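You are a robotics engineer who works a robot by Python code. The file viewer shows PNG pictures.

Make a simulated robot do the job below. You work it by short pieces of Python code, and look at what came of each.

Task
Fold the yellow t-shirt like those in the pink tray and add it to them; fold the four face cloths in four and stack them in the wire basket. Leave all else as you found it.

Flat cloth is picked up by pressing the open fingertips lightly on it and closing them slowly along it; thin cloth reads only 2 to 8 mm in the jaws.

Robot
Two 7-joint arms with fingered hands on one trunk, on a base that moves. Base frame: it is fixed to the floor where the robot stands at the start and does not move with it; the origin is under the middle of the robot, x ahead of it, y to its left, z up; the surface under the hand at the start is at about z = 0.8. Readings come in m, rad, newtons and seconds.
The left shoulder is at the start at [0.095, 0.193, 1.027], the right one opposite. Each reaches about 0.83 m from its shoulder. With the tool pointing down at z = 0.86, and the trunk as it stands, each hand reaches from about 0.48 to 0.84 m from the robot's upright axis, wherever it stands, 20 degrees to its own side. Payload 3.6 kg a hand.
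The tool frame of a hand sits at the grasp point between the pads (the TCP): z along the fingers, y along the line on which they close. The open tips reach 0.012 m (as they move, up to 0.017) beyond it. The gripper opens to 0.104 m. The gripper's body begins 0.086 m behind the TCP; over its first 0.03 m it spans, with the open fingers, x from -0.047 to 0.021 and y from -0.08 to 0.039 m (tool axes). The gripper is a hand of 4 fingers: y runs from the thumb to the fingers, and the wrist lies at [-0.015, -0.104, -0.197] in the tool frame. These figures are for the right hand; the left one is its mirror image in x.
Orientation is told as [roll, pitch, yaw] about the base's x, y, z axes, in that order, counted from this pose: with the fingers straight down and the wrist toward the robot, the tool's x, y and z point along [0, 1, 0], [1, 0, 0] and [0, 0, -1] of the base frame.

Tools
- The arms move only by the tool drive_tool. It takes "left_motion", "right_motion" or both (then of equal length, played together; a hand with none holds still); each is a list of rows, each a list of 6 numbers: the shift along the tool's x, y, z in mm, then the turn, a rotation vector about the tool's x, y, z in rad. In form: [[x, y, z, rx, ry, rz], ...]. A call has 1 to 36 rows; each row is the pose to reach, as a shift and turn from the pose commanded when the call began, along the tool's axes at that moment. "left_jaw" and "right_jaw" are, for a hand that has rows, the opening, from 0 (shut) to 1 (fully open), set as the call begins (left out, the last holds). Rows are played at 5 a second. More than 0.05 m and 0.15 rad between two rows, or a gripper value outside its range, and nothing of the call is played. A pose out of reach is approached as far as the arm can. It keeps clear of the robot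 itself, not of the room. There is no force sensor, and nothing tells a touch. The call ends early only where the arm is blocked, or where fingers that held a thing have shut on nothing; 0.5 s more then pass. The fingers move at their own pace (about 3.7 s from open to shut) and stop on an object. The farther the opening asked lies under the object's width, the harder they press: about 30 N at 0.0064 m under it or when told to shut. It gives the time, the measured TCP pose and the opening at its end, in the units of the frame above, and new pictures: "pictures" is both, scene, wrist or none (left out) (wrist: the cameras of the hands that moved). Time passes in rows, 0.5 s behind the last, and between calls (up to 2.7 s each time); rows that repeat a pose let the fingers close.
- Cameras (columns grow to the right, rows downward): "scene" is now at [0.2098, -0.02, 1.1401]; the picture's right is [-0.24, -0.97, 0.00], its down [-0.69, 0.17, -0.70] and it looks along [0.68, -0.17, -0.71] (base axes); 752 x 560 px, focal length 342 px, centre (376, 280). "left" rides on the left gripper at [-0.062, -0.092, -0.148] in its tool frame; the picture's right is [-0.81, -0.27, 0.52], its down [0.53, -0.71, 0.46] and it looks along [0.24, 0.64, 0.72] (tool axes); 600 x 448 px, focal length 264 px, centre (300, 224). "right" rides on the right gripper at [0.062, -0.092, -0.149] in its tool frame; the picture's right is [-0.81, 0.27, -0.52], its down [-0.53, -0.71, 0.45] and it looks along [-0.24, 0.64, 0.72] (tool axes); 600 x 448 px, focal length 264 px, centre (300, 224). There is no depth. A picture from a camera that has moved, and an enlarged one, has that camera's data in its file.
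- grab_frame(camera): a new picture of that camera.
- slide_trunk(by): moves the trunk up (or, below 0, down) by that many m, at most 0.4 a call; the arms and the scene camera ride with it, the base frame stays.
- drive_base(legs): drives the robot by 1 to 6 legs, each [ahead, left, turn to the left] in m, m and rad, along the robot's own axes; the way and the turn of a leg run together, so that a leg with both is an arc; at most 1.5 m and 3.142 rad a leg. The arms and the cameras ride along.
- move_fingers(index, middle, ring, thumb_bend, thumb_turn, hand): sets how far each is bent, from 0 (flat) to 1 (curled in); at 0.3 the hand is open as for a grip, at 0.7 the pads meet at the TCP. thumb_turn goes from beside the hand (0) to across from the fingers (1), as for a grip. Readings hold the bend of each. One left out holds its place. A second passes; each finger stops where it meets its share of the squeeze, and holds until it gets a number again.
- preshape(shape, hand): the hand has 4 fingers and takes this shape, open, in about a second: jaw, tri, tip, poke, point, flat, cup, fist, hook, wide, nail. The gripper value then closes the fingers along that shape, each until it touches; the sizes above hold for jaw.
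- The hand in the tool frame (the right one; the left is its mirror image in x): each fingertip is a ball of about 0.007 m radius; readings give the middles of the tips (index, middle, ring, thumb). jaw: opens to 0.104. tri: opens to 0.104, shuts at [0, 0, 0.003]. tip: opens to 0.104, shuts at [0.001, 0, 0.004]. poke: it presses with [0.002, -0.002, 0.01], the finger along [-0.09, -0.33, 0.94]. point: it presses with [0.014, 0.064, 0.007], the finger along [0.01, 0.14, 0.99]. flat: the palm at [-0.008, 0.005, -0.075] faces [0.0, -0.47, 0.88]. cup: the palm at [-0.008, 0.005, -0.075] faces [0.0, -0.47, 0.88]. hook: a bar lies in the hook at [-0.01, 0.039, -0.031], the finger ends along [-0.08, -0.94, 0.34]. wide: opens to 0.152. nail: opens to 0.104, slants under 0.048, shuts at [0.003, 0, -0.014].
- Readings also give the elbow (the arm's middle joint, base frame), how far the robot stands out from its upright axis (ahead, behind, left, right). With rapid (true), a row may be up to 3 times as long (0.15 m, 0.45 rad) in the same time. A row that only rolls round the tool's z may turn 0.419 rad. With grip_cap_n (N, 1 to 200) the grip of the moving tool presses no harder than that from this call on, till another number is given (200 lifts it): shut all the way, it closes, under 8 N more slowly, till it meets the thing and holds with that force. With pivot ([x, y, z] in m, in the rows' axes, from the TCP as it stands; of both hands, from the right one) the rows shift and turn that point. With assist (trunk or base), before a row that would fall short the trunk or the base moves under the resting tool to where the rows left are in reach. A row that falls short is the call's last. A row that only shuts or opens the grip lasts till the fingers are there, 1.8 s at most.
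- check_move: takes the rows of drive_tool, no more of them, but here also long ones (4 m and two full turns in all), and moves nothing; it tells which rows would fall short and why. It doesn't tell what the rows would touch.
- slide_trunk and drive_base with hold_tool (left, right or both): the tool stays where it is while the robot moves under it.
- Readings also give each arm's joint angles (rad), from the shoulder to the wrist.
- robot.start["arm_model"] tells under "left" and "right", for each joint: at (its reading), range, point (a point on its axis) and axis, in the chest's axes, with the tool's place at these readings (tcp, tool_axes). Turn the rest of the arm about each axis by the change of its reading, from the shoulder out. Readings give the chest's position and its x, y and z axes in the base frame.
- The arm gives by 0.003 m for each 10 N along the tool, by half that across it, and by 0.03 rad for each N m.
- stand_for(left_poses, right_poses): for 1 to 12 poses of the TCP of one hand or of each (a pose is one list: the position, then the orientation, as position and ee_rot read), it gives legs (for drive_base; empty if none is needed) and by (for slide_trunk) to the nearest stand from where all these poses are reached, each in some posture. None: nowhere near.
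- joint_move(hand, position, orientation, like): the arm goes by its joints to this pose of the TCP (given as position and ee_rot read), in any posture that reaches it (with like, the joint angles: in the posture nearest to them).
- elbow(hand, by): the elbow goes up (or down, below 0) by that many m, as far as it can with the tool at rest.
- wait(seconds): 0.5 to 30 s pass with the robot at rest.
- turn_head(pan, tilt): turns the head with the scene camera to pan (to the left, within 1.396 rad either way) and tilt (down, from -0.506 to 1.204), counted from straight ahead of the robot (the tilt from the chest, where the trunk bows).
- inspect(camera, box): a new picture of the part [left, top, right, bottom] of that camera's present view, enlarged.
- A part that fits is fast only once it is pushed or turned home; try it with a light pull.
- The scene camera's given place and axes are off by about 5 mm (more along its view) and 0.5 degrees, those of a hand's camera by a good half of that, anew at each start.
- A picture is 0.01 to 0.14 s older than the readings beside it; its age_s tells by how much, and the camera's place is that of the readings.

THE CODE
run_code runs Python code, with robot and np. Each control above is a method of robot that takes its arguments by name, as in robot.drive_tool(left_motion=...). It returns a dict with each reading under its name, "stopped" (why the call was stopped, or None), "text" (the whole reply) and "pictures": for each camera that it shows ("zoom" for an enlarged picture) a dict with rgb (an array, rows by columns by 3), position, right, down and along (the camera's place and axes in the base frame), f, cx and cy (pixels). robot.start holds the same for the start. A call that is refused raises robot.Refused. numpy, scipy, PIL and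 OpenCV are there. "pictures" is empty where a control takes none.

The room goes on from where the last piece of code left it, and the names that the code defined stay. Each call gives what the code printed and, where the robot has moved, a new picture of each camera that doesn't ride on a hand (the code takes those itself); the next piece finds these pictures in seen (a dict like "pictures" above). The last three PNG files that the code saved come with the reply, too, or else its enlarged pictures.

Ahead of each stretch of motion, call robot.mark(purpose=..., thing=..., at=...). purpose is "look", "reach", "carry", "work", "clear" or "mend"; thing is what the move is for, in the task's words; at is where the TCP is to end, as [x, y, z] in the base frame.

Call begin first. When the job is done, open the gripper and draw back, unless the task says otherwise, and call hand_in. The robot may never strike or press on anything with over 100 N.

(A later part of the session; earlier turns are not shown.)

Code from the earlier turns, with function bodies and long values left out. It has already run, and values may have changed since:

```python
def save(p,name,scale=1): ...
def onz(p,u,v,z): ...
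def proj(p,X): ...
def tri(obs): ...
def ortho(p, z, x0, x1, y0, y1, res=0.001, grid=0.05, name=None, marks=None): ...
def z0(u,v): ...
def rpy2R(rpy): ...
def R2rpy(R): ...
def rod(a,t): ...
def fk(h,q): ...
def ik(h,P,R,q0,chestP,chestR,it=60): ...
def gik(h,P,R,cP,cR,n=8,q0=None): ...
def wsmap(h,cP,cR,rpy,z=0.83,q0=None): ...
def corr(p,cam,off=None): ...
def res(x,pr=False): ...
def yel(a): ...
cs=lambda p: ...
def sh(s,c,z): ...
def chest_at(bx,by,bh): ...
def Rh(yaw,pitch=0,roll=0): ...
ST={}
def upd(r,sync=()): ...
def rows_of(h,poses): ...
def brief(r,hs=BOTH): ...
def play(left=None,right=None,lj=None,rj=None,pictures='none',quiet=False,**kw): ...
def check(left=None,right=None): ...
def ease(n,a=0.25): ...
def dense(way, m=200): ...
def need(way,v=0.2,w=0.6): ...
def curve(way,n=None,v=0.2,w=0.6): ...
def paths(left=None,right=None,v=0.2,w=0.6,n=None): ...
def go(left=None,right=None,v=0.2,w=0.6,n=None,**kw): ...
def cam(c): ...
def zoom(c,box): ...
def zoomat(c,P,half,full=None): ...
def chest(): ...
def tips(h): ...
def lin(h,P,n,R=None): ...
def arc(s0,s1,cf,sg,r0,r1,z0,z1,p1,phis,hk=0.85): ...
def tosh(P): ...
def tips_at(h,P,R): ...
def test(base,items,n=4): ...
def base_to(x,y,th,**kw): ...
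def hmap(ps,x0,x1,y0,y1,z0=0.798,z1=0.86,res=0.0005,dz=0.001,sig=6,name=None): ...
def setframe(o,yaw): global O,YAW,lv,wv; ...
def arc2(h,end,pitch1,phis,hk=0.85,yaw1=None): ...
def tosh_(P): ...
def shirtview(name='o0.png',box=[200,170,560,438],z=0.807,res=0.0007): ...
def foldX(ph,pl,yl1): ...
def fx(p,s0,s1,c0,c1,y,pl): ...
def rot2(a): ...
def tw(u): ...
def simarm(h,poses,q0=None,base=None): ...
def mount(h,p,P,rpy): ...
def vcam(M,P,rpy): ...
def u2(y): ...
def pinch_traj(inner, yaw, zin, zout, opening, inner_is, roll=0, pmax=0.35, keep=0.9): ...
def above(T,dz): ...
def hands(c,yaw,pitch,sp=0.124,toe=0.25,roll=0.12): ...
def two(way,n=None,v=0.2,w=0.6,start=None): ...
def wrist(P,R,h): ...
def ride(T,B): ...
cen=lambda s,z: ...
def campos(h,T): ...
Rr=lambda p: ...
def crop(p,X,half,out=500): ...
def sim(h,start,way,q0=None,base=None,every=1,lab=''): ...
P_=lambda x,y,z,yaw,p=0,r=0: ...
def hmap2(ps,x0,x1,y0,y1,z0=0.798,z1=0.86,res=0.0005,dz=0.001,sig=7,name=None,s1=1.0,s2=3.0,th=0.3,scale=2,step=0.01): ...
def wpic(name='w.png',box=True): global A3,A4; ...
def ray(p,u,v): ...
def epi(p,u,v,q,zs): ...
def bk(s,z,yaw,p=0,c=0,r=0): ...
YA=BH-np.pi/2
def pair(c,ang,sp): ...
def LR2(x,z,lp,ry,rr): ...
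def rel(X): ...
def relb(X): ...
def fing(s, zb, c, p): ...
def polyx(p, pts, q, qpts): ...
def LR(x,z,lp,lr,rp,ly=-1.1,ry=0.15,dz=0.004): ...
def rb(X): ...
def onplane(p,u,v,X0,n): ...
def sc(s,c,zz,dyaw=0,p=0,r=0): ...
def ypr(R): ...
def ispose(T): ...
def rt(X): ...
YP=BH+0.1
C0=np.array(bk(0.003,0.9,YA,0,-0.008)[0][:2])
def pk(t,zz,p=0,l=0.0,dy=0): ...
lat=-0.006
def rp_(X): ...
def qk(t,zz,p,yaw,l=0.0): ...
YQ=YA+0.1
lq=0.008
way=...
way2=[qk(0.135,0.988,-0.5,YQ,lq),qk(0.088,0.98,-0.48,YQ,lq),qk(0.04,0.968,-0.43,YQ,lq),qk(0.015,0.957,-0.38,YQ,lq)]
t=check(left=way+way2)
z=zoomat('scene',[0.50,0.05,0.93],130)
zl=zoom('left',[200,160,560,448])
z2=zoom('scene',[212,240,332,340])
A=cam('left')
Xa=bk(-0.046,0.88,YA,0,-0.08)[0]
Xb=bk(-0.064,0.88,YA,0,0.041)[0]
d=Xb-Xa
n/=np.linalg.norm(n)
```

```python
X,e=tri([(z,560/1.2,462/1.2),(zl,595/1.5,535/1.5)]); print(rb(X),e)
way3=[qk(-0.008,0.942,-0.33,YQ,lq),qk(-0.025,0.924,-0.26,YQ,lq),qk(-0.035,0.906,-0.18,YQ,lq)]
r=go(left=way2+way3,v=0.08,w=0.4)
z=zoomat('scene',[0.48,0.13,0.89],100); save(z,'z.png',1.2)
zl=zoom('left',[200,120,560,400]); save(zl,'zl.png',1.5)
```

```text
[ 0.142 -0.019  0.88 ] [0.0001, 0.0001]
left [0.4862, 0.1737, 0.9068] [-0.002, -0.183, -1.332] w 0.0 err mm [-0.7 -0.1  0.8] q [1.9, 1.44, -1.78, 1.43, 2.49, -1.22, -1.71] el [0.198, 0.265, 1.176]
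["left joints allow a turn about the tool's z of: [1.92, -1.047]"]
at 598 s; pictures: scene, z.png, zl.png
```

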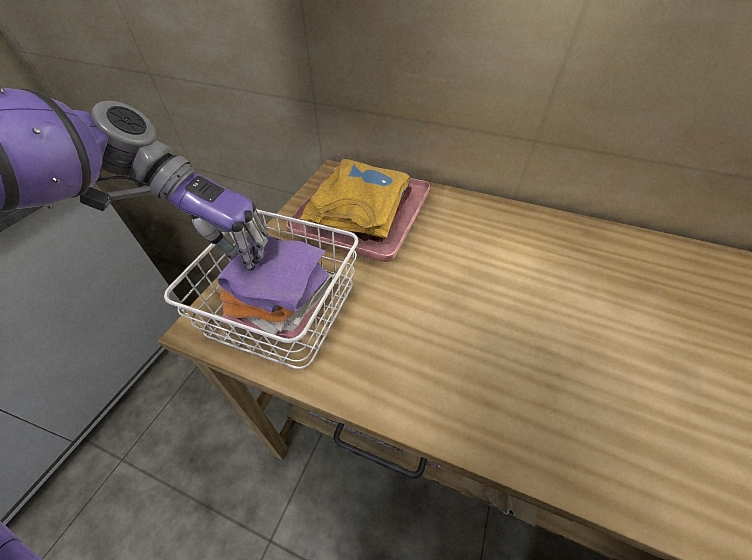

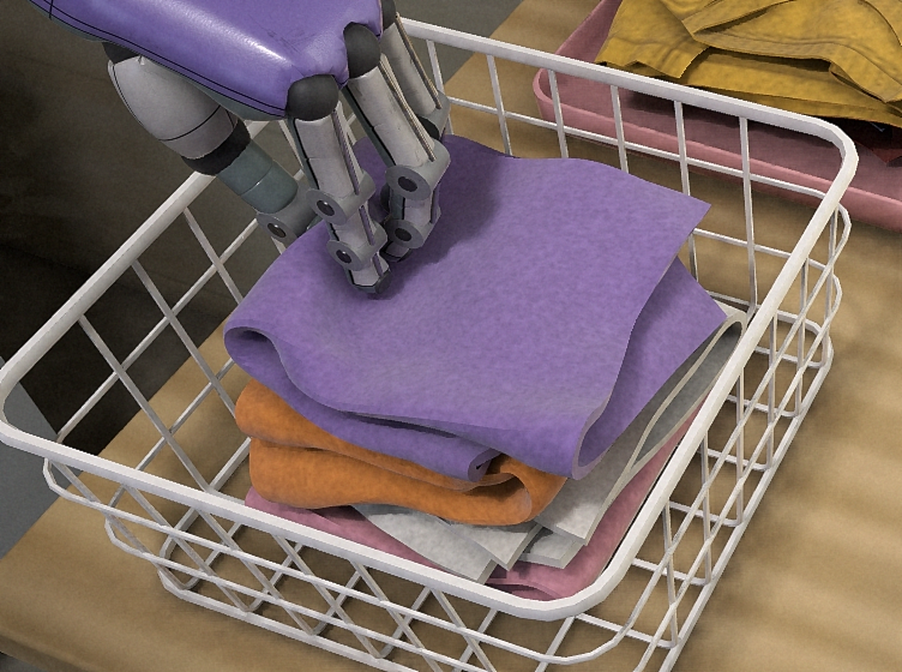

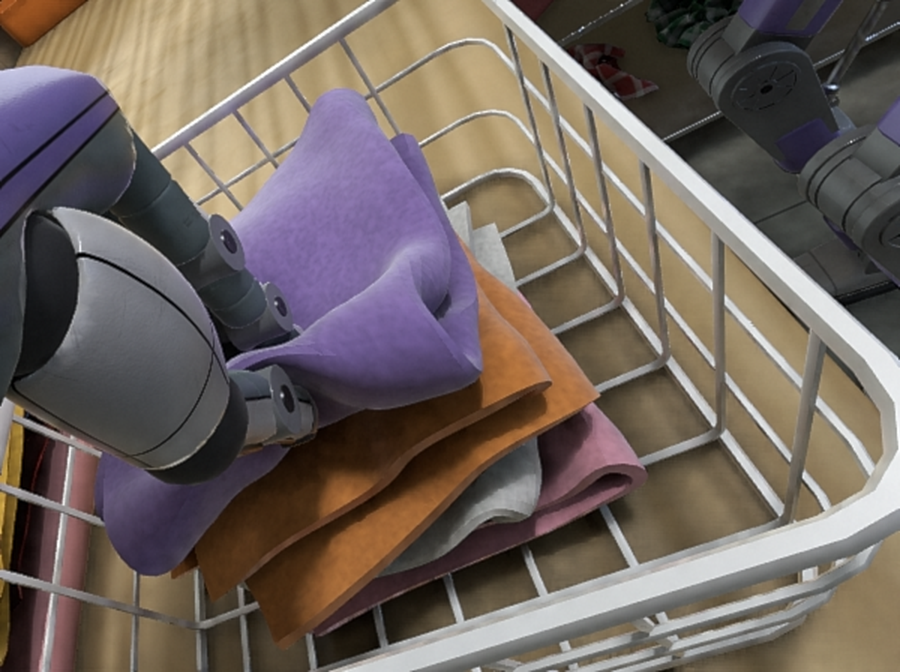

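```python
def rq(X):
    d=np.array([np.cos(YQ),np.sin(YQ)]); n=np.array([-d[1],d[0]]); e=np.array(X[:2])-C0
    return np.round([e@d,e@n,X[2]],3)
for nm,a,b in [('top spine',(590,455),(340,92)),('bot spine',(490,465),(410,137)),('vertex',(228,335),(480,372))]:
    X,e=tri([(z,a[0]/1.2,a[1]/1.2),(zl,b[0]/1.5,b[1]/1.5)]); print(nm,rq(X),e)
for nm,(u,v) in dict(L4=(709,204),L3=(725,318)).items():
    print(nm,[rq(onz(z,u/1.2,v/1.2,zz)) for zz in (0.885,0.895,0.905,0.915)])
for nm,(s,c,zz) in dict(oNR=(0.074,-0.058,0.865),oNL=(-0.047,-0.07,0.885),oFR=(0.063,0.056,0.875),oFL=(-0.064,0.041,0.875),rimL=(-0.104,0,0.91),rimR=(0.113,0,0.91)).items():
    print(nm,rq(bk(s,zz,YA,0,c)[0]))
```

```text
top spine [ 0.077 -0.05   0.9  ] [0.0, 0.0]
bot spine [ 0.042 -0.059  0.89 ] [0.003, 0.003]
vertex [-0.062 -0.039  0.901] [0.0034, 0.0034]
L4 [array([0.067, 0.082, 0.885]), array([0.071, 0.072, 0.895]), array([0.076, 0.063, 0.905]), array([0.081, 0.054, 0.915])]
L3 [array([0.093, 0.028, 0.885]), array([0.097, 0.02 , 0.895]), array([0.101, 0.012, 0.905]), array([0.105, 0.004, 0.915])]
oNR [ 0.066 -0.057  0.865]
oNL [-0.056 -0.057  0.885]
oFR [0.066 0.058 0.875]
oFL [-0.062  0.055  0.875]
rimL [-0.106  0.019  0.91 ]
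rimR [ 0.11  -0.003  0.91 ]
at 598 s; pictures: none, as the robot has not moved
```

```python
robot.mark(purpose='clear',thing='purple face cloth',at=[float(v) for v in qk(-0.03,0.98,0.1,YQ,0.0)[0]])
rows=[qk(-0.038,0.907,-0.12,YQ,lq),qk(-0.042,0.908,-0.04,YQ,lq),qk(-0.046,0.909,0.04,YQ,lq),qk(-0.050,0.910,0.11,YQ,lq),qk(-0.053,0.912,0.16,YQ,lq)]
r=play(left=rows,lj=0.28)
r=go(left=[qk(-0.058,0.94,0.2,YQ,lq),qk(-0.035,0.99,0.1,YQ,0.0)],v=0.08,w=0.4)
z=zoomat('scene',[0.49,0.14,0.89],90); save(z,'z.png',1.2)
zl=zoom('left',[200,120,540,400]); save(zl,'zl.png',1.5)
```

```text
left [0.4824, 0.1911, 0.9131] [0.0, 0.162, -1.33] w 0.0308 err mm [-0.3 -0.2  1.1] q [2.0, 1.45, -1.74, 1.61, 2.04, -1.23, -1.35] el [0.197, 0.266, 1.183]
["left joints allow a turn about the tool's z of: [2.094, -3.665]"]
left [0.4786, 0.1718, 0.9914] [0.002, 0.105, -1.332] w 0.0308 err mm [-0.6 -0.1  1.4] q [2.09, 1.49, -1.61, 1.68, 2.08, -1.4, -1.23] el [0.184, 0.268, 1.193]
["left joints allow a turn about the tool's z of: [2.094, -3.665]"]
at 601 s; pictures: scene, z.png, zl.png
```

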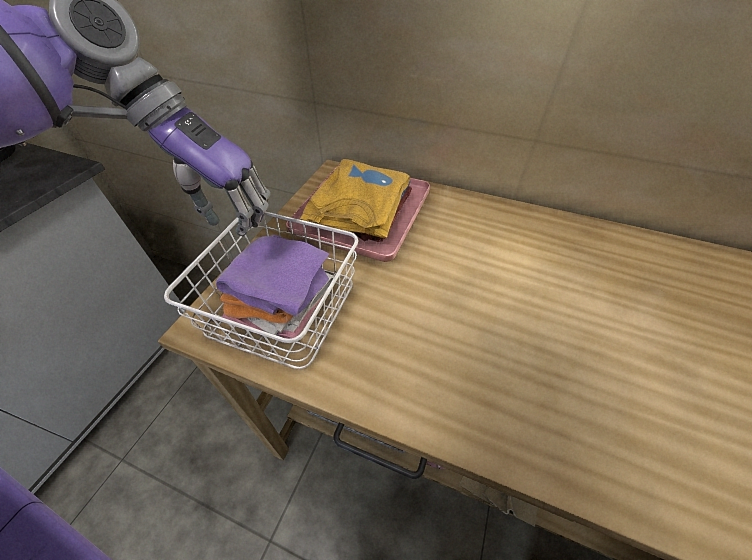

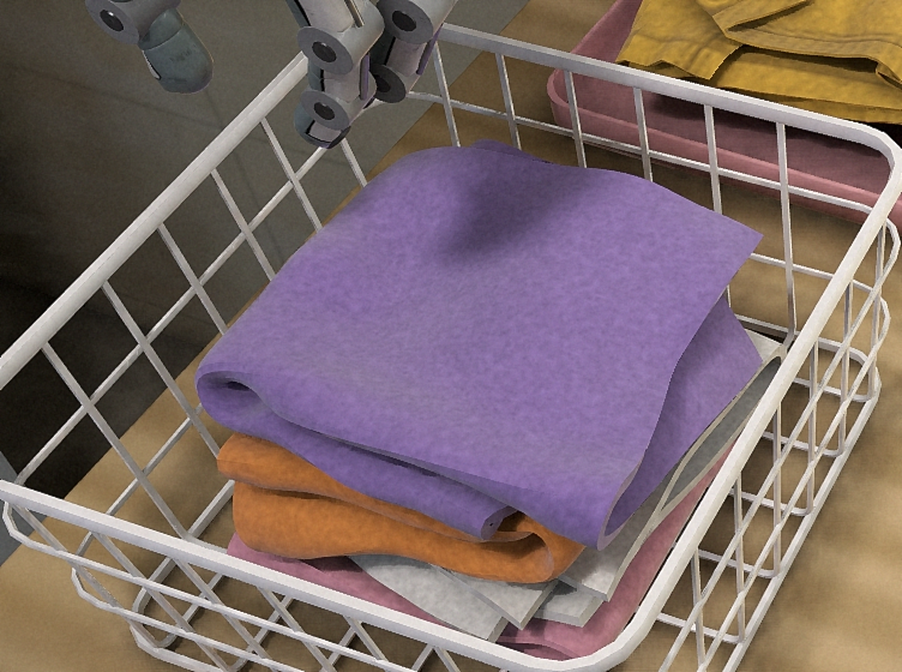

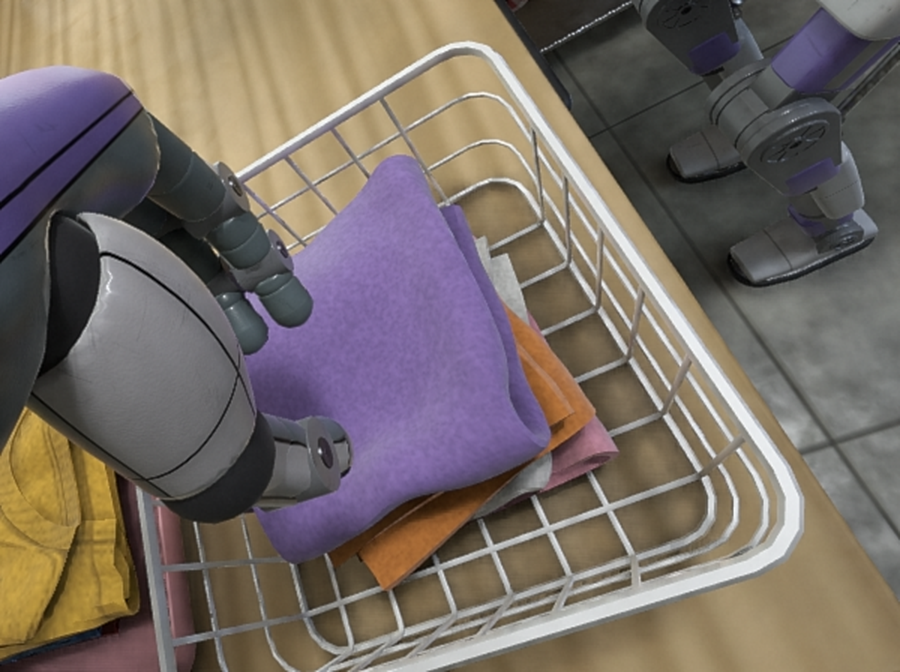

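```python
TV=qk(0.03,0.98,0.1,YQ,0.15)
t=check(left=[TV]); assert 'short' not in t
robot.mark(purpose='look',thing='purple face cloth',at=[float(v) for v in TV[0]])
r=go(left=[TV],v=0.16)
z=zoomat('scene',[0.49,0.14,0.89],90); save(z,'z.png',1.2)
zl=zoomat('left',[0.52,0.13,0.885],125); save(zl,'zl.png',1.7)
print(rq(zl['position']))
```

```text
check: every row is in reach
left fingertips at the last pose, as now bent (base frame): [[0.639, 0.123, 0.975], [0.656, 0.126, 0.975], [0.671, 0.13, 0.978], [0.634, 0.167, 0.98]]
left [0.6398, 0.1446, 0.9804] [0.0, 0.105, -1.332] w 0.0308 err mm [-0.5  0.2  0.4] q [2.08, 0.92, -1.69, 0.96, 2.17, -1.42, -1.4] el [0.347, 0.197, 1.198]
["left joints allow a turn about the tool's z of: [0.524, -4.014]"]
[-0.044  0.091  1.132]
at 603 s; pictures: scene, z.png, zl.png
```

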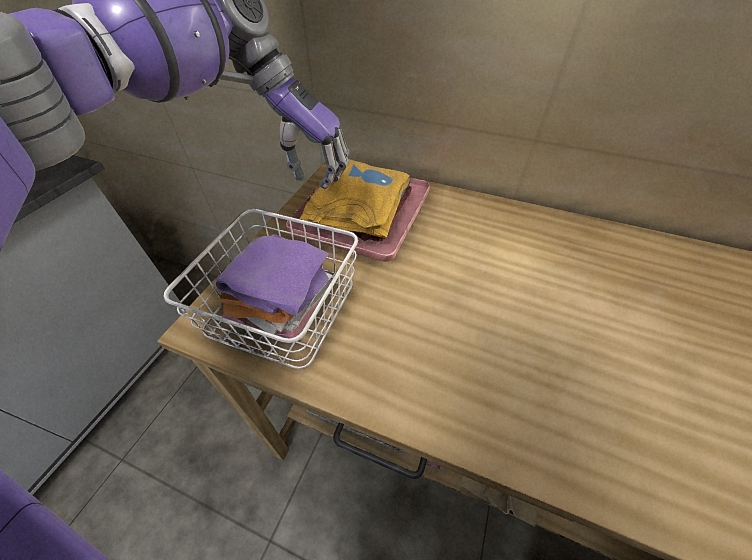

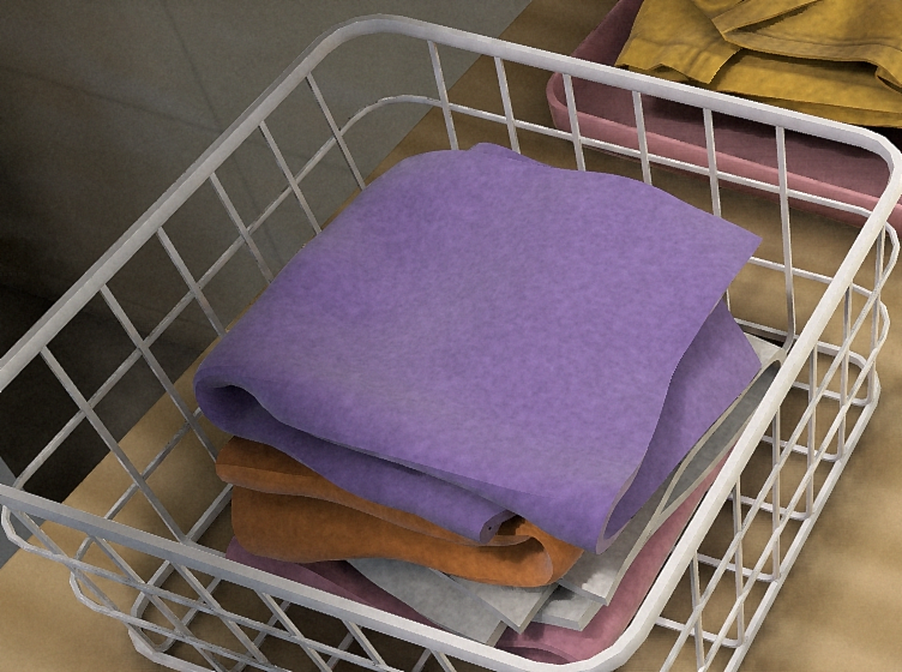

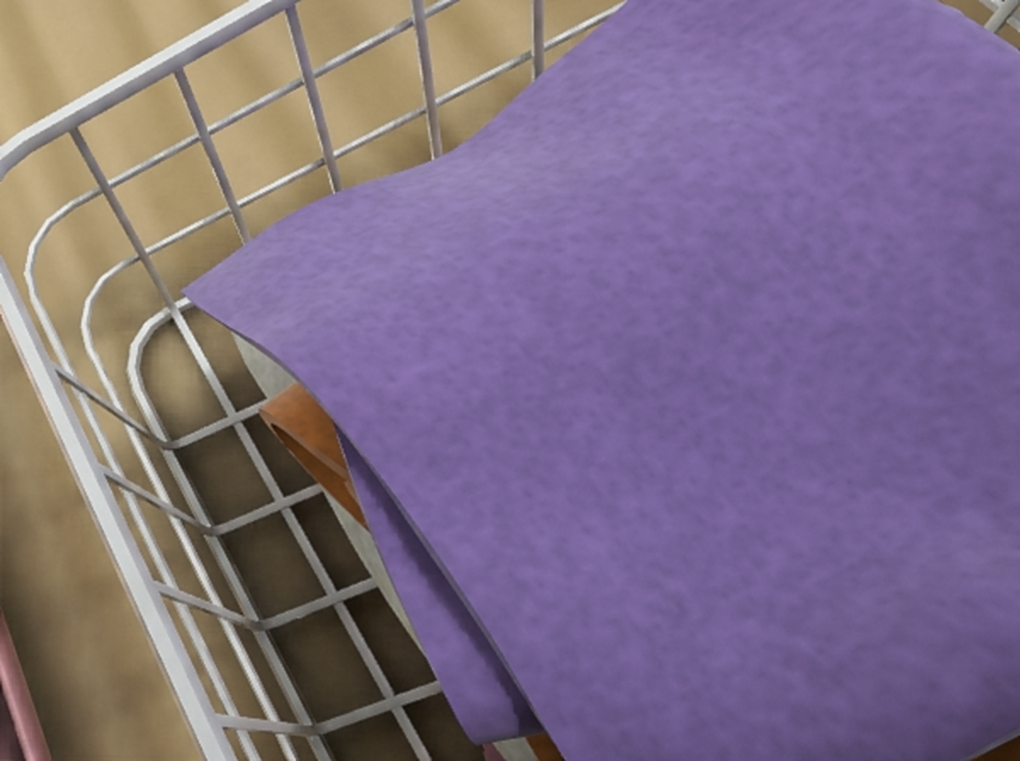

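```python
X,e=tri([(z,761/1.2,238/1.2),(zl,183/1.7,291/1.7)]); print('L4',rq(X),e)
A=cam('left'); save(A,'l.png',1.6)
z3=zoomat('left',qk(0.0,0.885,0,YQ,0.06)[0],80); save(z3,'z3.png',1.7)
print([rq(onz(zl,u/1.7,v/1.7,0.89)) for u,v in [(340,430),(380,560),(470,740)]])
print([rq(onz(zl,u/1.7,v/1.7,0.897)) for u,v in [(340,430),(440,565),(560,750)]])
print('L3',[rq(onz(z,760/1.2,365/1.2,zz)) for zz in (0.855,0.865,0.875,0.885)])
print('L3 edge',[rq(onz(z,727/1.2,295/1.2,zz)) for zz in (0.865,0.875,0.885)])
for tt,ll,zz in [(0.084,0.04,0.865),(0.04,0.079,0.88),(0.061,0.055,0.885)]:
    print(np.round(np.array(proj(zl,qk(tt,zz,0,YQ,ll)[0])[:2])*1.7))
```

```text
L4 [0.075 0.077 0.884] [0.0006, 0.0006]
[array([0.026, 0.068, 0.89 ]), array([-0.   ,  0.076,  0.89 ]), array([-0.034,  0.082,  0.89 ])]
[array([0.024, 0.068, 0.897]), array([-0.007,  0.068,  0.897]), array([-0.041,  0.071,  0.897])]
L3 [array([0.083, 0.046, 0.855]), array([0.087, 0.038, 0.865]), array([0.091, 0.03 , 0.875]), array([0.095, 0.022, 0.885])]
L3 edge [array([0.065, 0.065, 0.865]), array([0.07 , 0.057, 0.875]), array([0.074, 0.048, 0.885])]
[309. 211.]
[259. 415.]
[299. 280.]
at 603 s; pictures: l.png, z3.png
```

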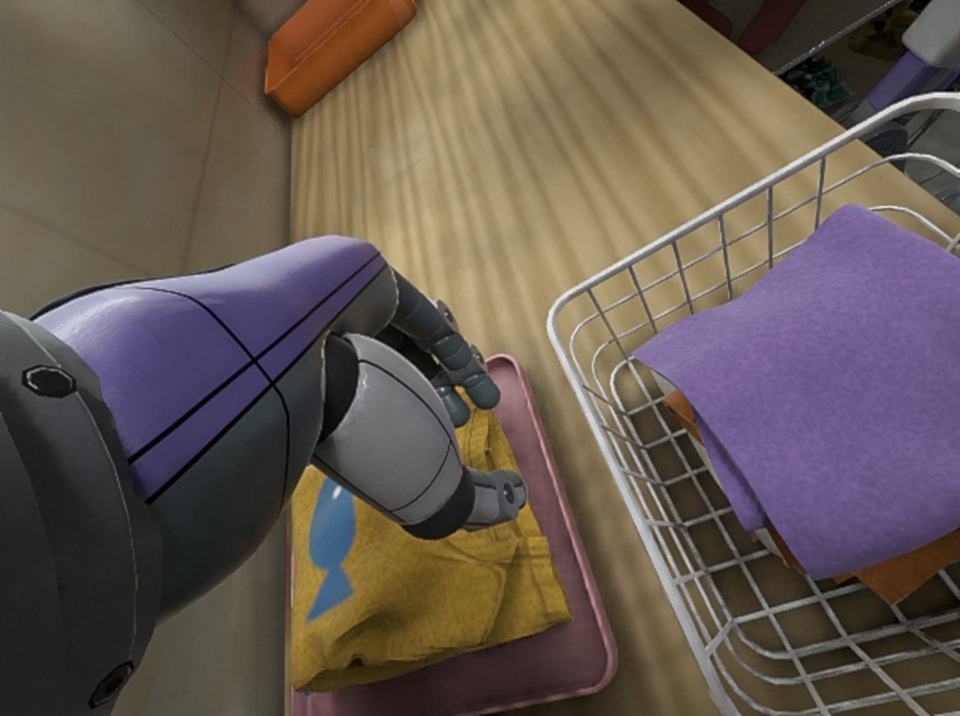

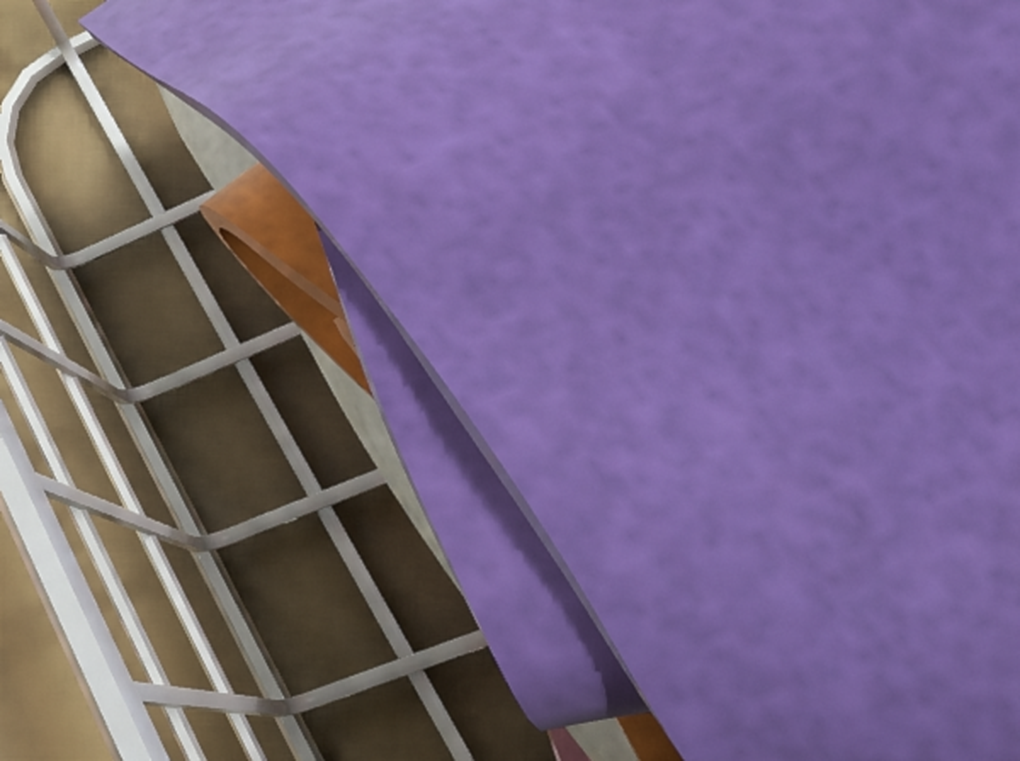

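```python
def sq(t,l,zz,dy=0,p=0,r=0):
    return (qk(t,zz,0,YQ,l)[0],Rh(YP+dy,p,r))
Ta=sq(0.03,-0.041,0.897,0,0.17)
way=[sq(0.03,0.04,0.975,-0.8,0.12),above(Ta,0.055),above(Ta,0.032)]
t=check(left=way+[Ta,sq(-0.015,-0.044,0.91,0,0.12)]); assert 'short' not in t
robot.mark(purpose='mend',thing='purple face cloth',at=[float(v) for v in Ta[0]])
r=go(left=way,v=0.13,w=0.62,) if False else None
pl=paths(left=way,v=0.13,w=0.62)
r=play(left=pl['left'],lj=0.34)
za=zoomat('scene',Ta[0],60); save(za,'za.png',1.2)
zb=zoom('left',[220,170,520,395]); save(zb,'zb.png',1.5)
print([rq(t) for t in tips('left')])
```

```text
check: every row is in reach
left fingertips at the last pose, as now bent (base frame): [[0.462, 0.141, 0.904], [0.459, 0.158, 0.905], [0.455, 0.173, 0.908], [0.418, 0.136, 0.911]]
left [0.4543, 0.0984, 0.9297] [-0.002, 0.169, 0.244] w 0.0355 err mm [-0.5 -0.6  0.7] q [2.02, 1.58, -1.76, 2.38, 1.0, -1.19, 1.11] el [0.155, 0.27, 1.184]
["left joints allow a turn about the tool's z of: [3.84, -1.92]"]
[array([ 0.036, -0.018,  0.922]), array([ 0.02 , -0.018,  0.922]), array([ 0.002, -0.017,  0.925]), array([ 0.031, -0.068,  0.931])]
at 607 s; pictures: scene, za.png, zb.png
```

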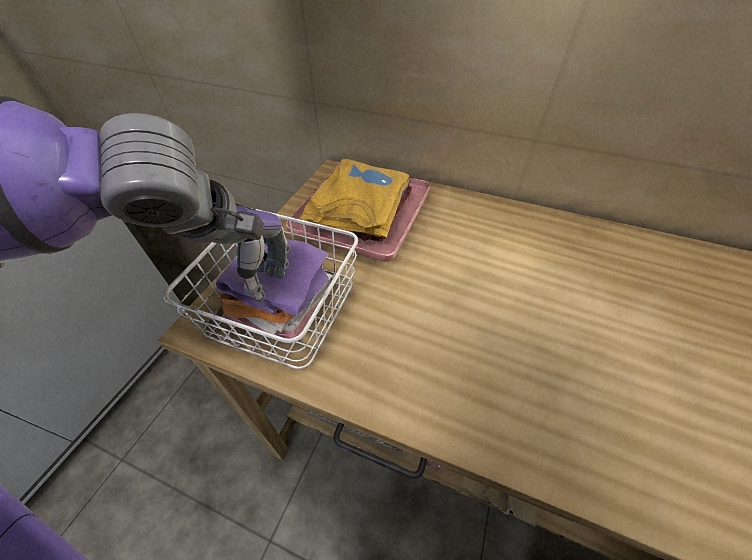

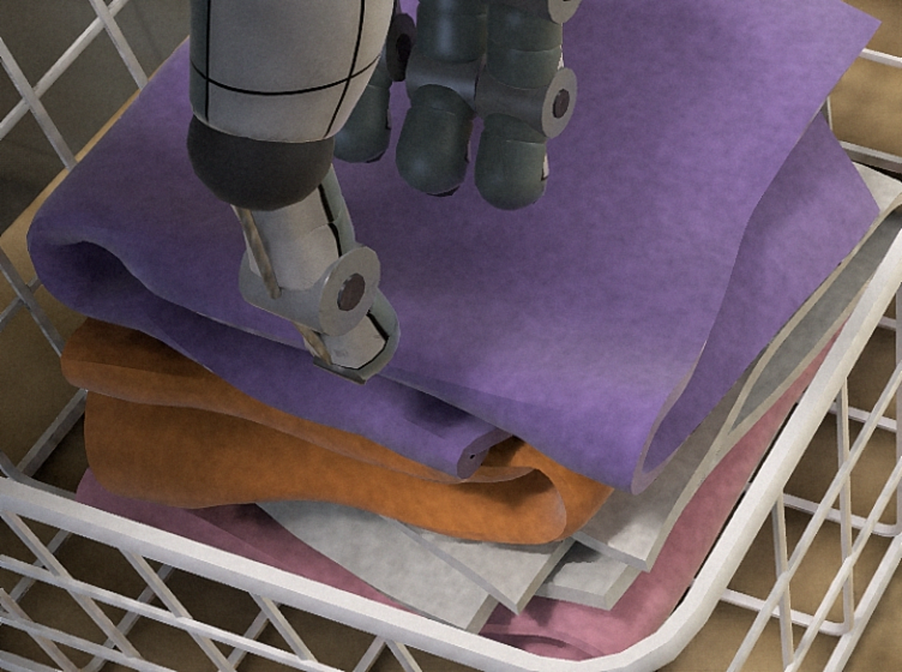

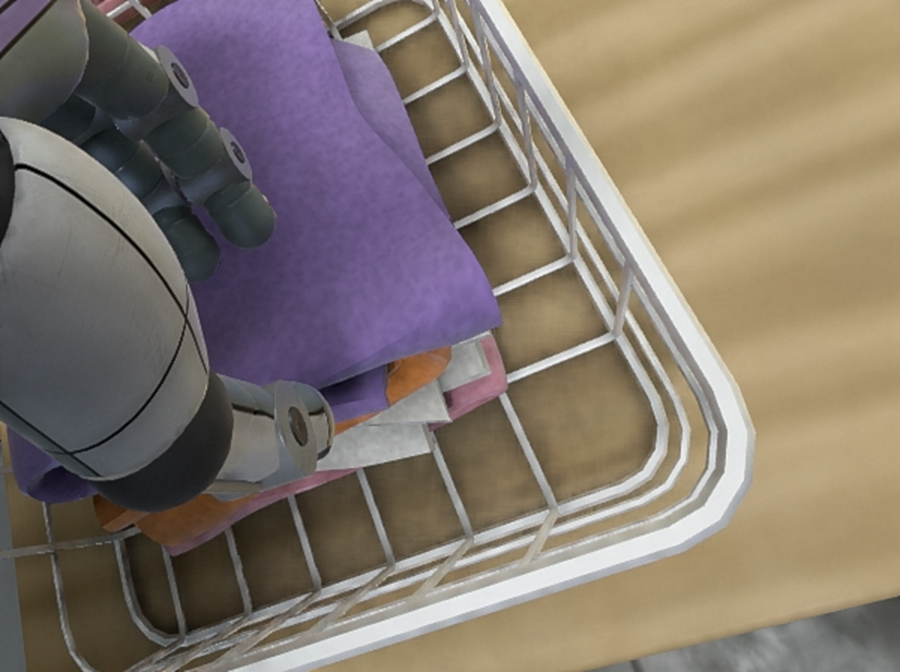

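```python
for nm,a,b in [('top spine corner',(638,492),(502,324)),('bot spine corner',(462,478),(388,408)),('L3',(878,212),(376,52)),('top spine @bot end',(497,428),(388,365))]:
    X,e=tri([(za,a[0]/1.2,a[1]/1.2),(zb,b[0]/1.5,b[1]/1.5)]); print(nm,rq(X),e)
hm=hmap2([za,zb,zl],0.41,0.56,0.04,0.19,res=0.001,z0=0.85,z1=0.925,scale=4,step=0.01,name='h.png')
print(np.round(Ta[0],3))
```

```text
top spine corner [ 0.075 -0.059  0.886] [0.0007, 0.0007]
bot spine corner [ 0.04  -0.064  0.885] [0.0006, 0.0006]
L3 [0.082 0.049 0.85 ] [0.0002, 0.0002]
top spine @bot end [ 0.047 -0.057  0.895] [0.0003, 0.0003]
[0.455 0.099 0.897]
at 607 s; pictures: h.png
```

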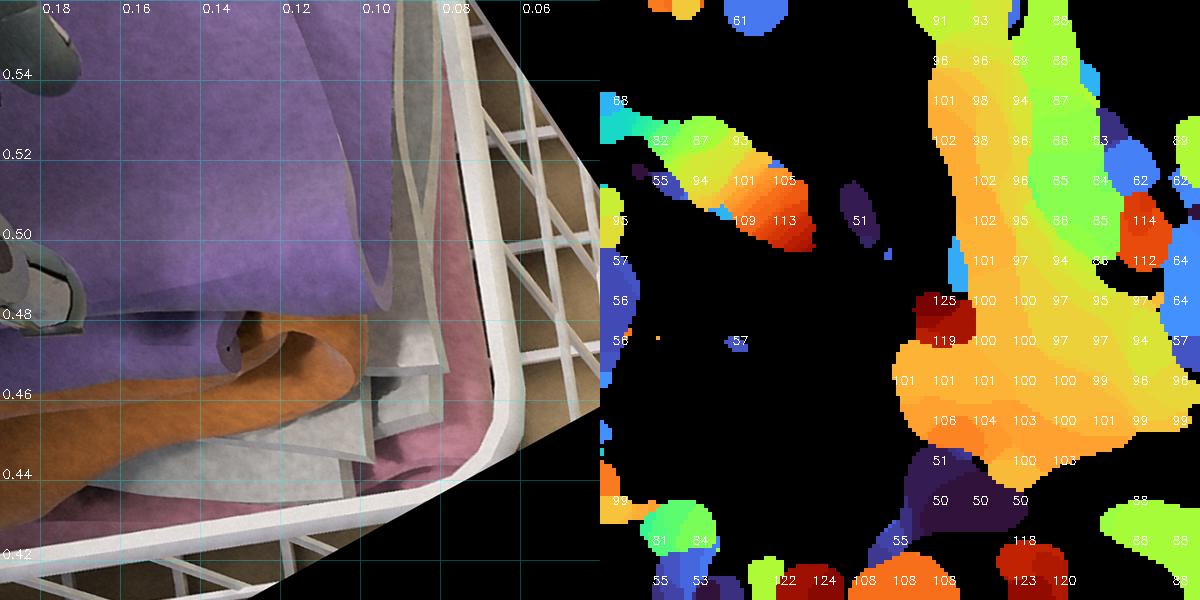

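```python
Ta=sq(0.03,-0.045,0.8985,0,0.17)
r=go(left=[above(Ta,0.012),Ta],v=0.05)
za=zoomat('scene',Ta[0],60); save(za,'za.png',1.2)
zb=zoom('left',[220,170,520,395]); save(zb,'zb.png',1.5)
print([rq(t) for t in tips('left')])
```

```text
left [0.4502, 0.0979, 0.899] [-0.002, 0.169, 0.243] w 0.0355 err mm [-0.7 -0.2  0.5] q [1.95, 1.57, -1.81, 2.36, 0.9, -1.12, 1.16] el [0.158, 0.27, 1.181]
["left joints allow a turn about the tool's z of: [3.84, -1.92]"]
[array([ 0.036, -0.023,  0.891]), array([ 0.019, -0.022,  0.89 ]), array([ 0.002, -0.021,  0.894]), array([ 0.03 , -0.072,  0.901])]
at 608 s; pictures: scene, za.png, zb.png
```

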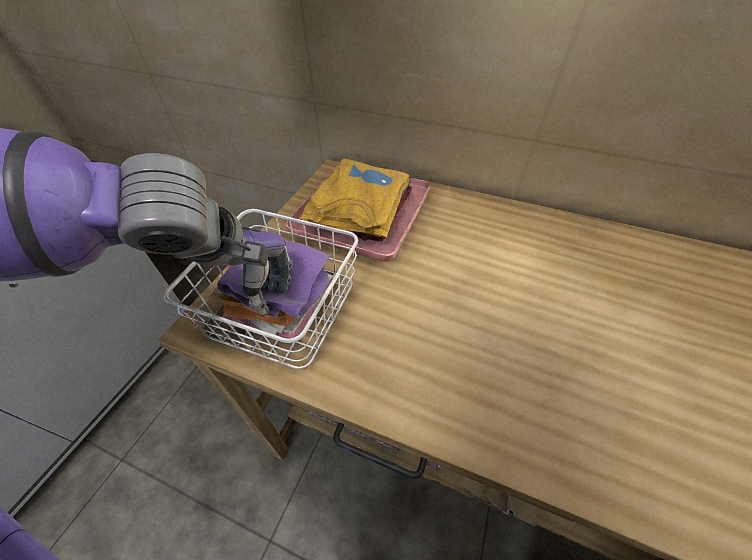

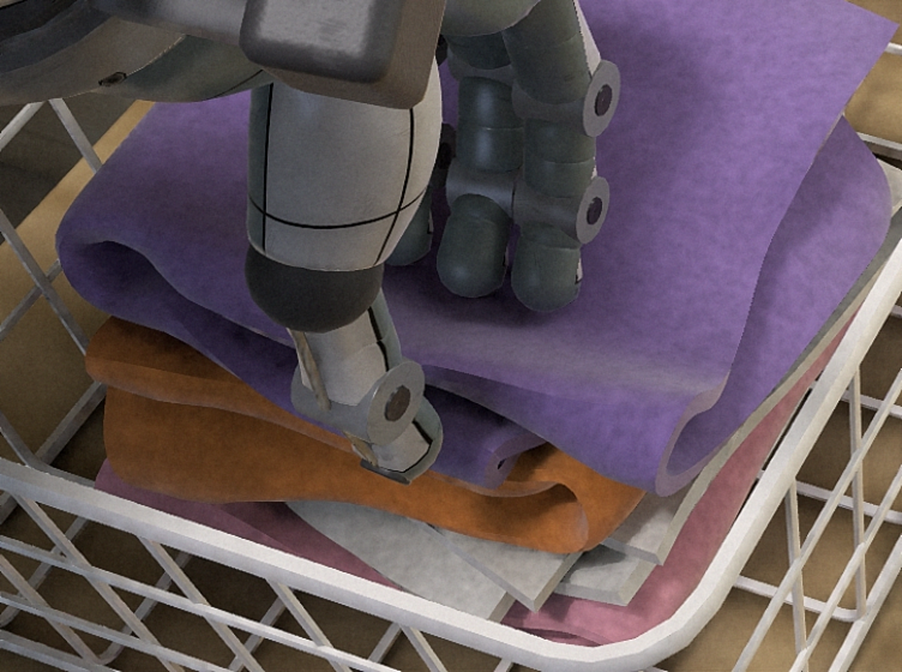

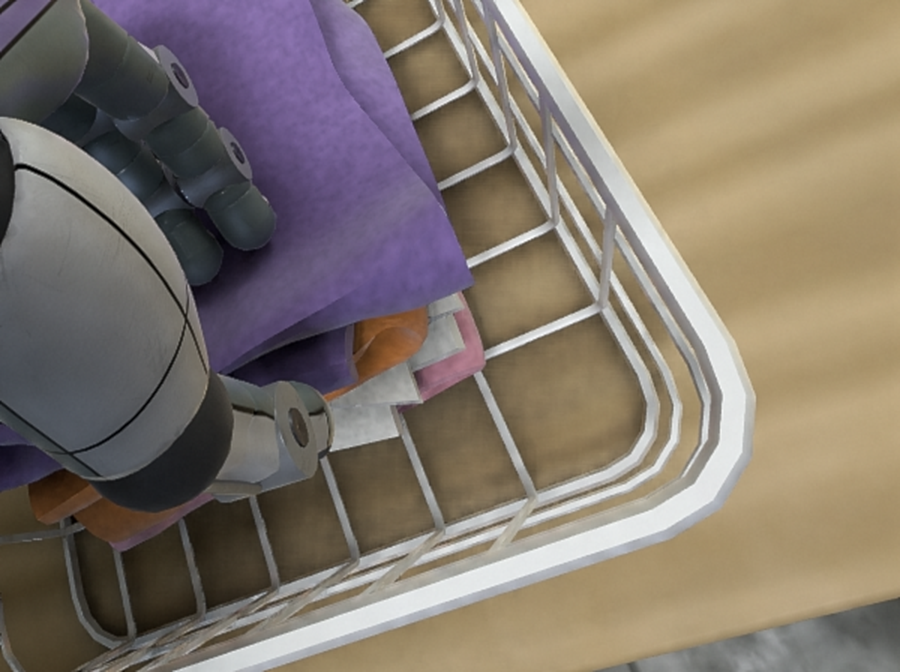

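```python
rows=[sq(0.03,-0.045+0.0007*k,0.8985-0.0007*k,0,0.17-0.011*k) for k in range(1,7)]
r=play(left=rows+[rows[-1]],lj=0,grip_cap_n=30)
print(ST['left_fingertips'])
za=zoomat('scene',Ta[0],60); save(za,'za.png',1.2)
zb=zoom('left',[220,170,520,395]); save(zb,'zb.png',1.5)
print([rq(t) for t in tips('left')])
```

```text
left [0.4547, 0.099, 0.8951] [0.0, 0.106, 0.241] w 0.0 err mm [-0.3 -0.1  0.8] q [1.92, 1.58, -1.82, 2.38, 0.78, -1.08, 1.22] el [0.154, 0.27, 1.18]
["left joints allow a turn about the tool's z of: [4.014, -1.745]"]
[[-0.007, -0.0021, 0.0032], [0.0125, -0.0006, 0.0032], [0.0284, 0.0007, 0.0001], [0.0016, -0.0002, -0.0002]]
[array([ 0.037, -0.044,  0.892]), array([ 0.018, -0.042,  0.892]), array([ 0.002, -0.04 ,  0.895]), array([ 0.028, -0.041,  0.895])]
at 611 s; pictures: scene, za.png, zb.png
```

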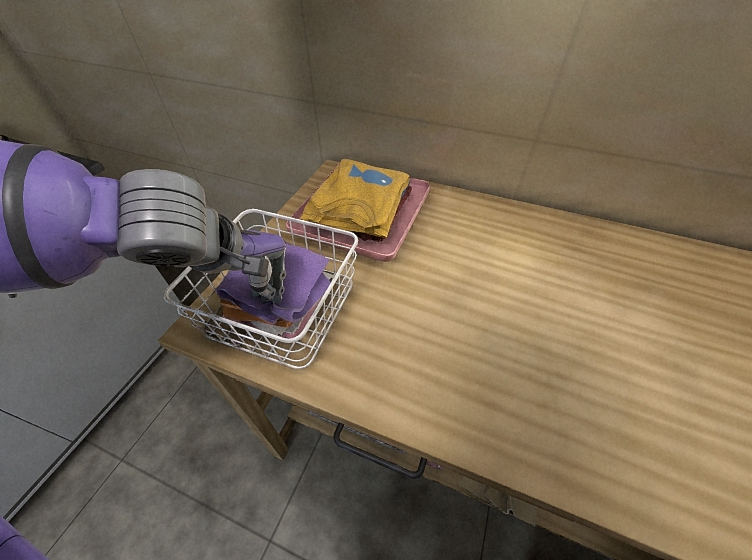

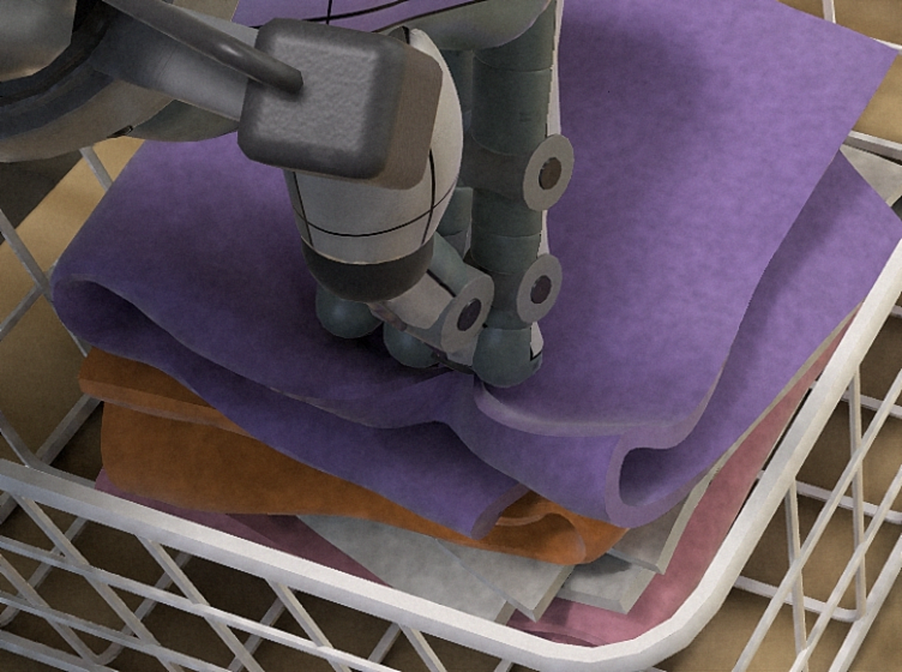

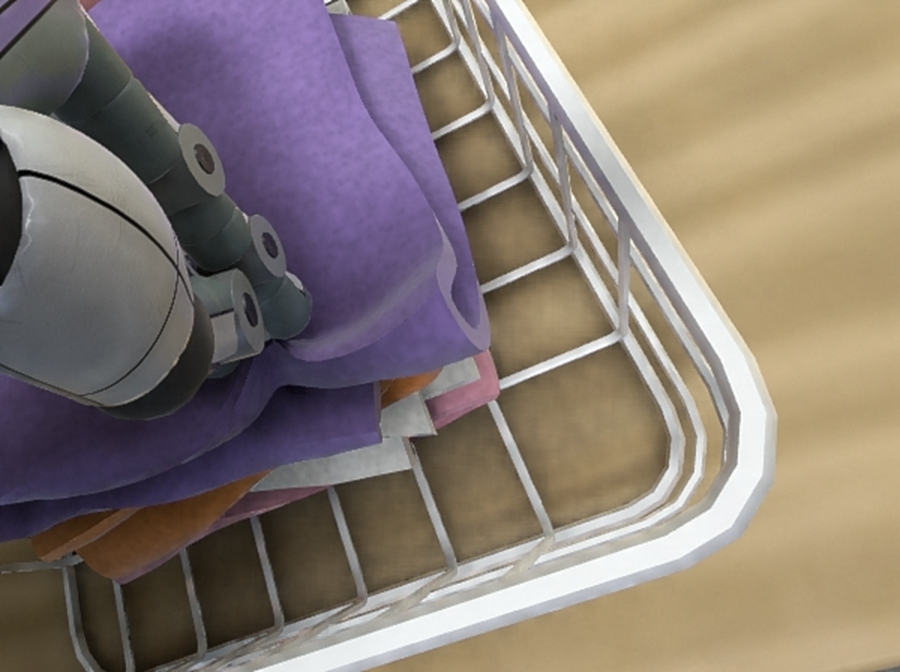

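```python
robot.mark(purpose='mend',thing='purple face cloth',at=[float(v) for v in sq(0.05,0.04,0.895)[0]])
r=go(left=[sq(0.03,-0.041,0.925,0,0.1)],v=0.08)
pl=paths(left=[sq(0.04,0.0,0.935,-0.02,0.05),sq(0.048,0.04,0.928,-0.03,0.0)],v=0.09)
r=play(left=pl['left'],lj=0.28)
za=zoomat('scene',sq(0.04,0.04,0.89)[0],55); save(za,'za.png',1.2)
zb=zoom('left',[220,170,520,395]); save(zb,'zb.png',1.5)
print([rq(t) for t in tips('left')])
hm=hmap2([za,zb],0.48,0.60,0.04,0.17,res=0.0007,z0=0.85,z1=0.915,scale=3,step=0.01,name='h.png')
```

```text
left [0.4535, 0.0986, 0.9254] [0.0, 0.106, 0.241] w 0.0 err mm [-1.3 -0.4  0.4] q [1.96, 1.61, -1.75, 2.42, 0.89, -1.15, 1.16] el [0.146, 0.27, 1.184]
["left joints allow a turn about the tool's z of: [4.014, -1.745]"]
left [0.5373, 0.1005, 0.9288] [-0.002, 0.003, 0.211] w 0.0293 err mm [-0.5 -0.3  0.8] q [1.93, 1.42, -1.7, 2.2, 0.84, -1.07, 1.16] el [0.205, 0.264, 1.179]
["left joints allow a turn about the tool's z of: [3.665, -1.92]"]
[array([0.055, 0.06 , 0.925]), array([0.037, 0.061, 0.924]), array([0.021, 0.062, 0.929]), array([0.048, 0.018, 0.926])]
at 613 s; pictures: scene, za.png, zb.png, h.png
```

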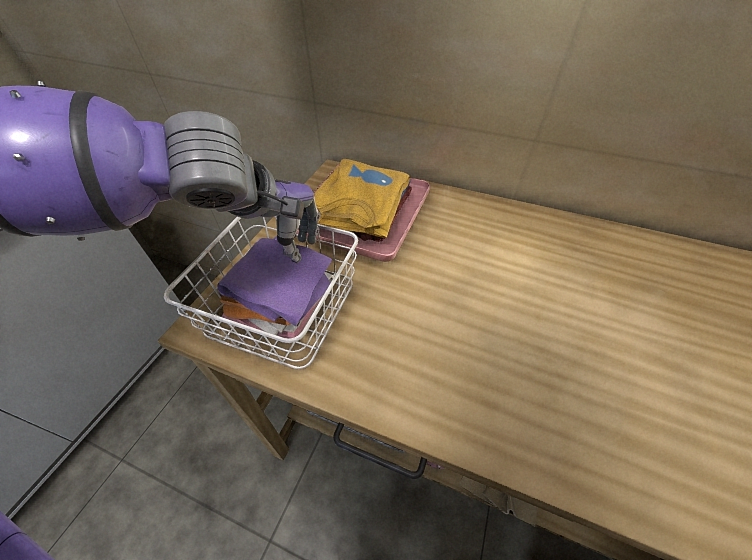

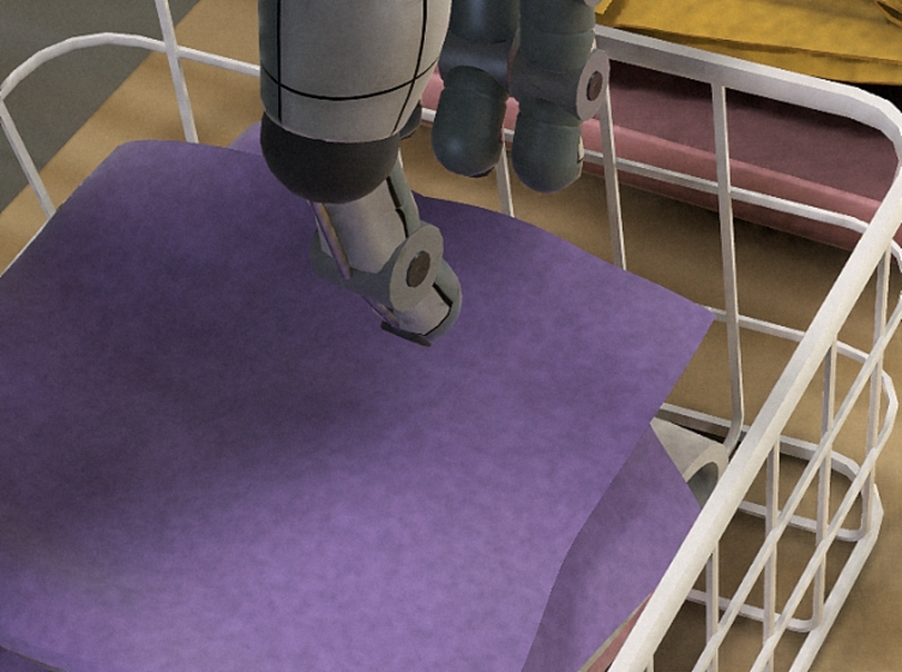

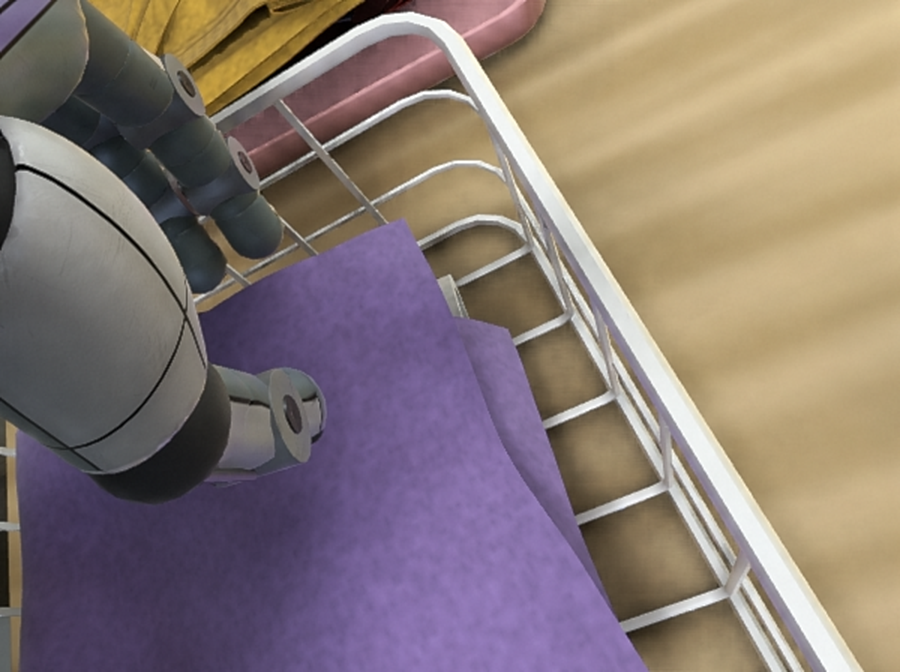

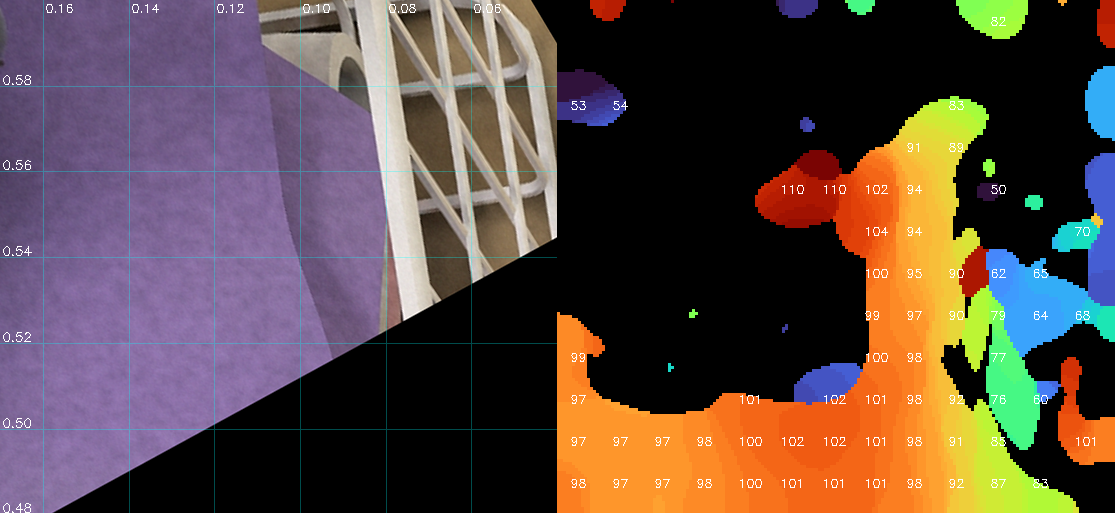

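```python
X,e=tri([(za,714/1.2,315/1.2),(zb,404/1.5,219/1.5)]); print('L4',rq(X),e)
print([rq(onz(zb,u/1.5,v/1.5,0.9)) for u,v in [(205,310),(255,283),(320,253)]])
Tc=sq(0.05,0.038,0.9015,-0.03,-0.04)
r=go(left=[Tc],v=0.05)
r=play(left=[Tc]*3,lj=0,grip_cap_n=30)
r=go(left=[sq(0.052,0.036,0.935,-0.03,-0.04)],v=0.06)
print(ST['left_fingertips'])
za=zoomat('scene',sq(0.03,0.02,0.90)[0],70); save(za,'za.png',1.2)
zb=zoom('left',[220,170,520,395]); save(zb,'zb.png',1.5)
```

```text
L4 [0.084 0.068 0.88 ] [0.0001, 0.0001]
[array([0.026, 0.066, 0.9  ]), array([0.043, 0.064, 0.9  ]), array([0.063, 0.061, 0.9  ])]
left [0.5358, 0.0985, 0.9023] [0.002, -0.038, 0.211] w 0.0293 err mm [-0.5  0.1  0.8] q [1.86, 1.42, -1.73, 2.21, 0.68, -1.02, 1.26] el [0.205, 0.264, 1.172]
["left joints allow a turn about the tool's z of: [3.84, -1.92]"]
left [0.5358, 0.0986, 0.9024] [0.002, -0.037, 0.211] w 0.0 err mm [-0.5  0.2  0.9] q [1.86, 1.42, -1.73, 2.21, 0.68, -1.02, 1.26] el [0.206, 0.264, 1.172]
["left joints allow a turn about the tool's z of: [3.84, -1.92]"]
left [0.5342, 0.0956, 0.9359] [0.002, -0.038, 0.211] w 0.0 err mm [-0.6 -0.4  0.9] q [1.91, 1.44, -1.67, 2.26, 0.78, -1.09, 1.2] el [0.2, 0.265, 1.179]
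["left joints allow a turn about the tool's z of: [3.84, -1.92]"]
[[-0.0054, -0.0025, 0.0027], [0.0123, 0.0064, 0.0063], [0.028, 0.0002, -0.0002], [0.0029, -0.0022, 0.002]]
at 618 s; pictures: scene, za.png, zb.png
```

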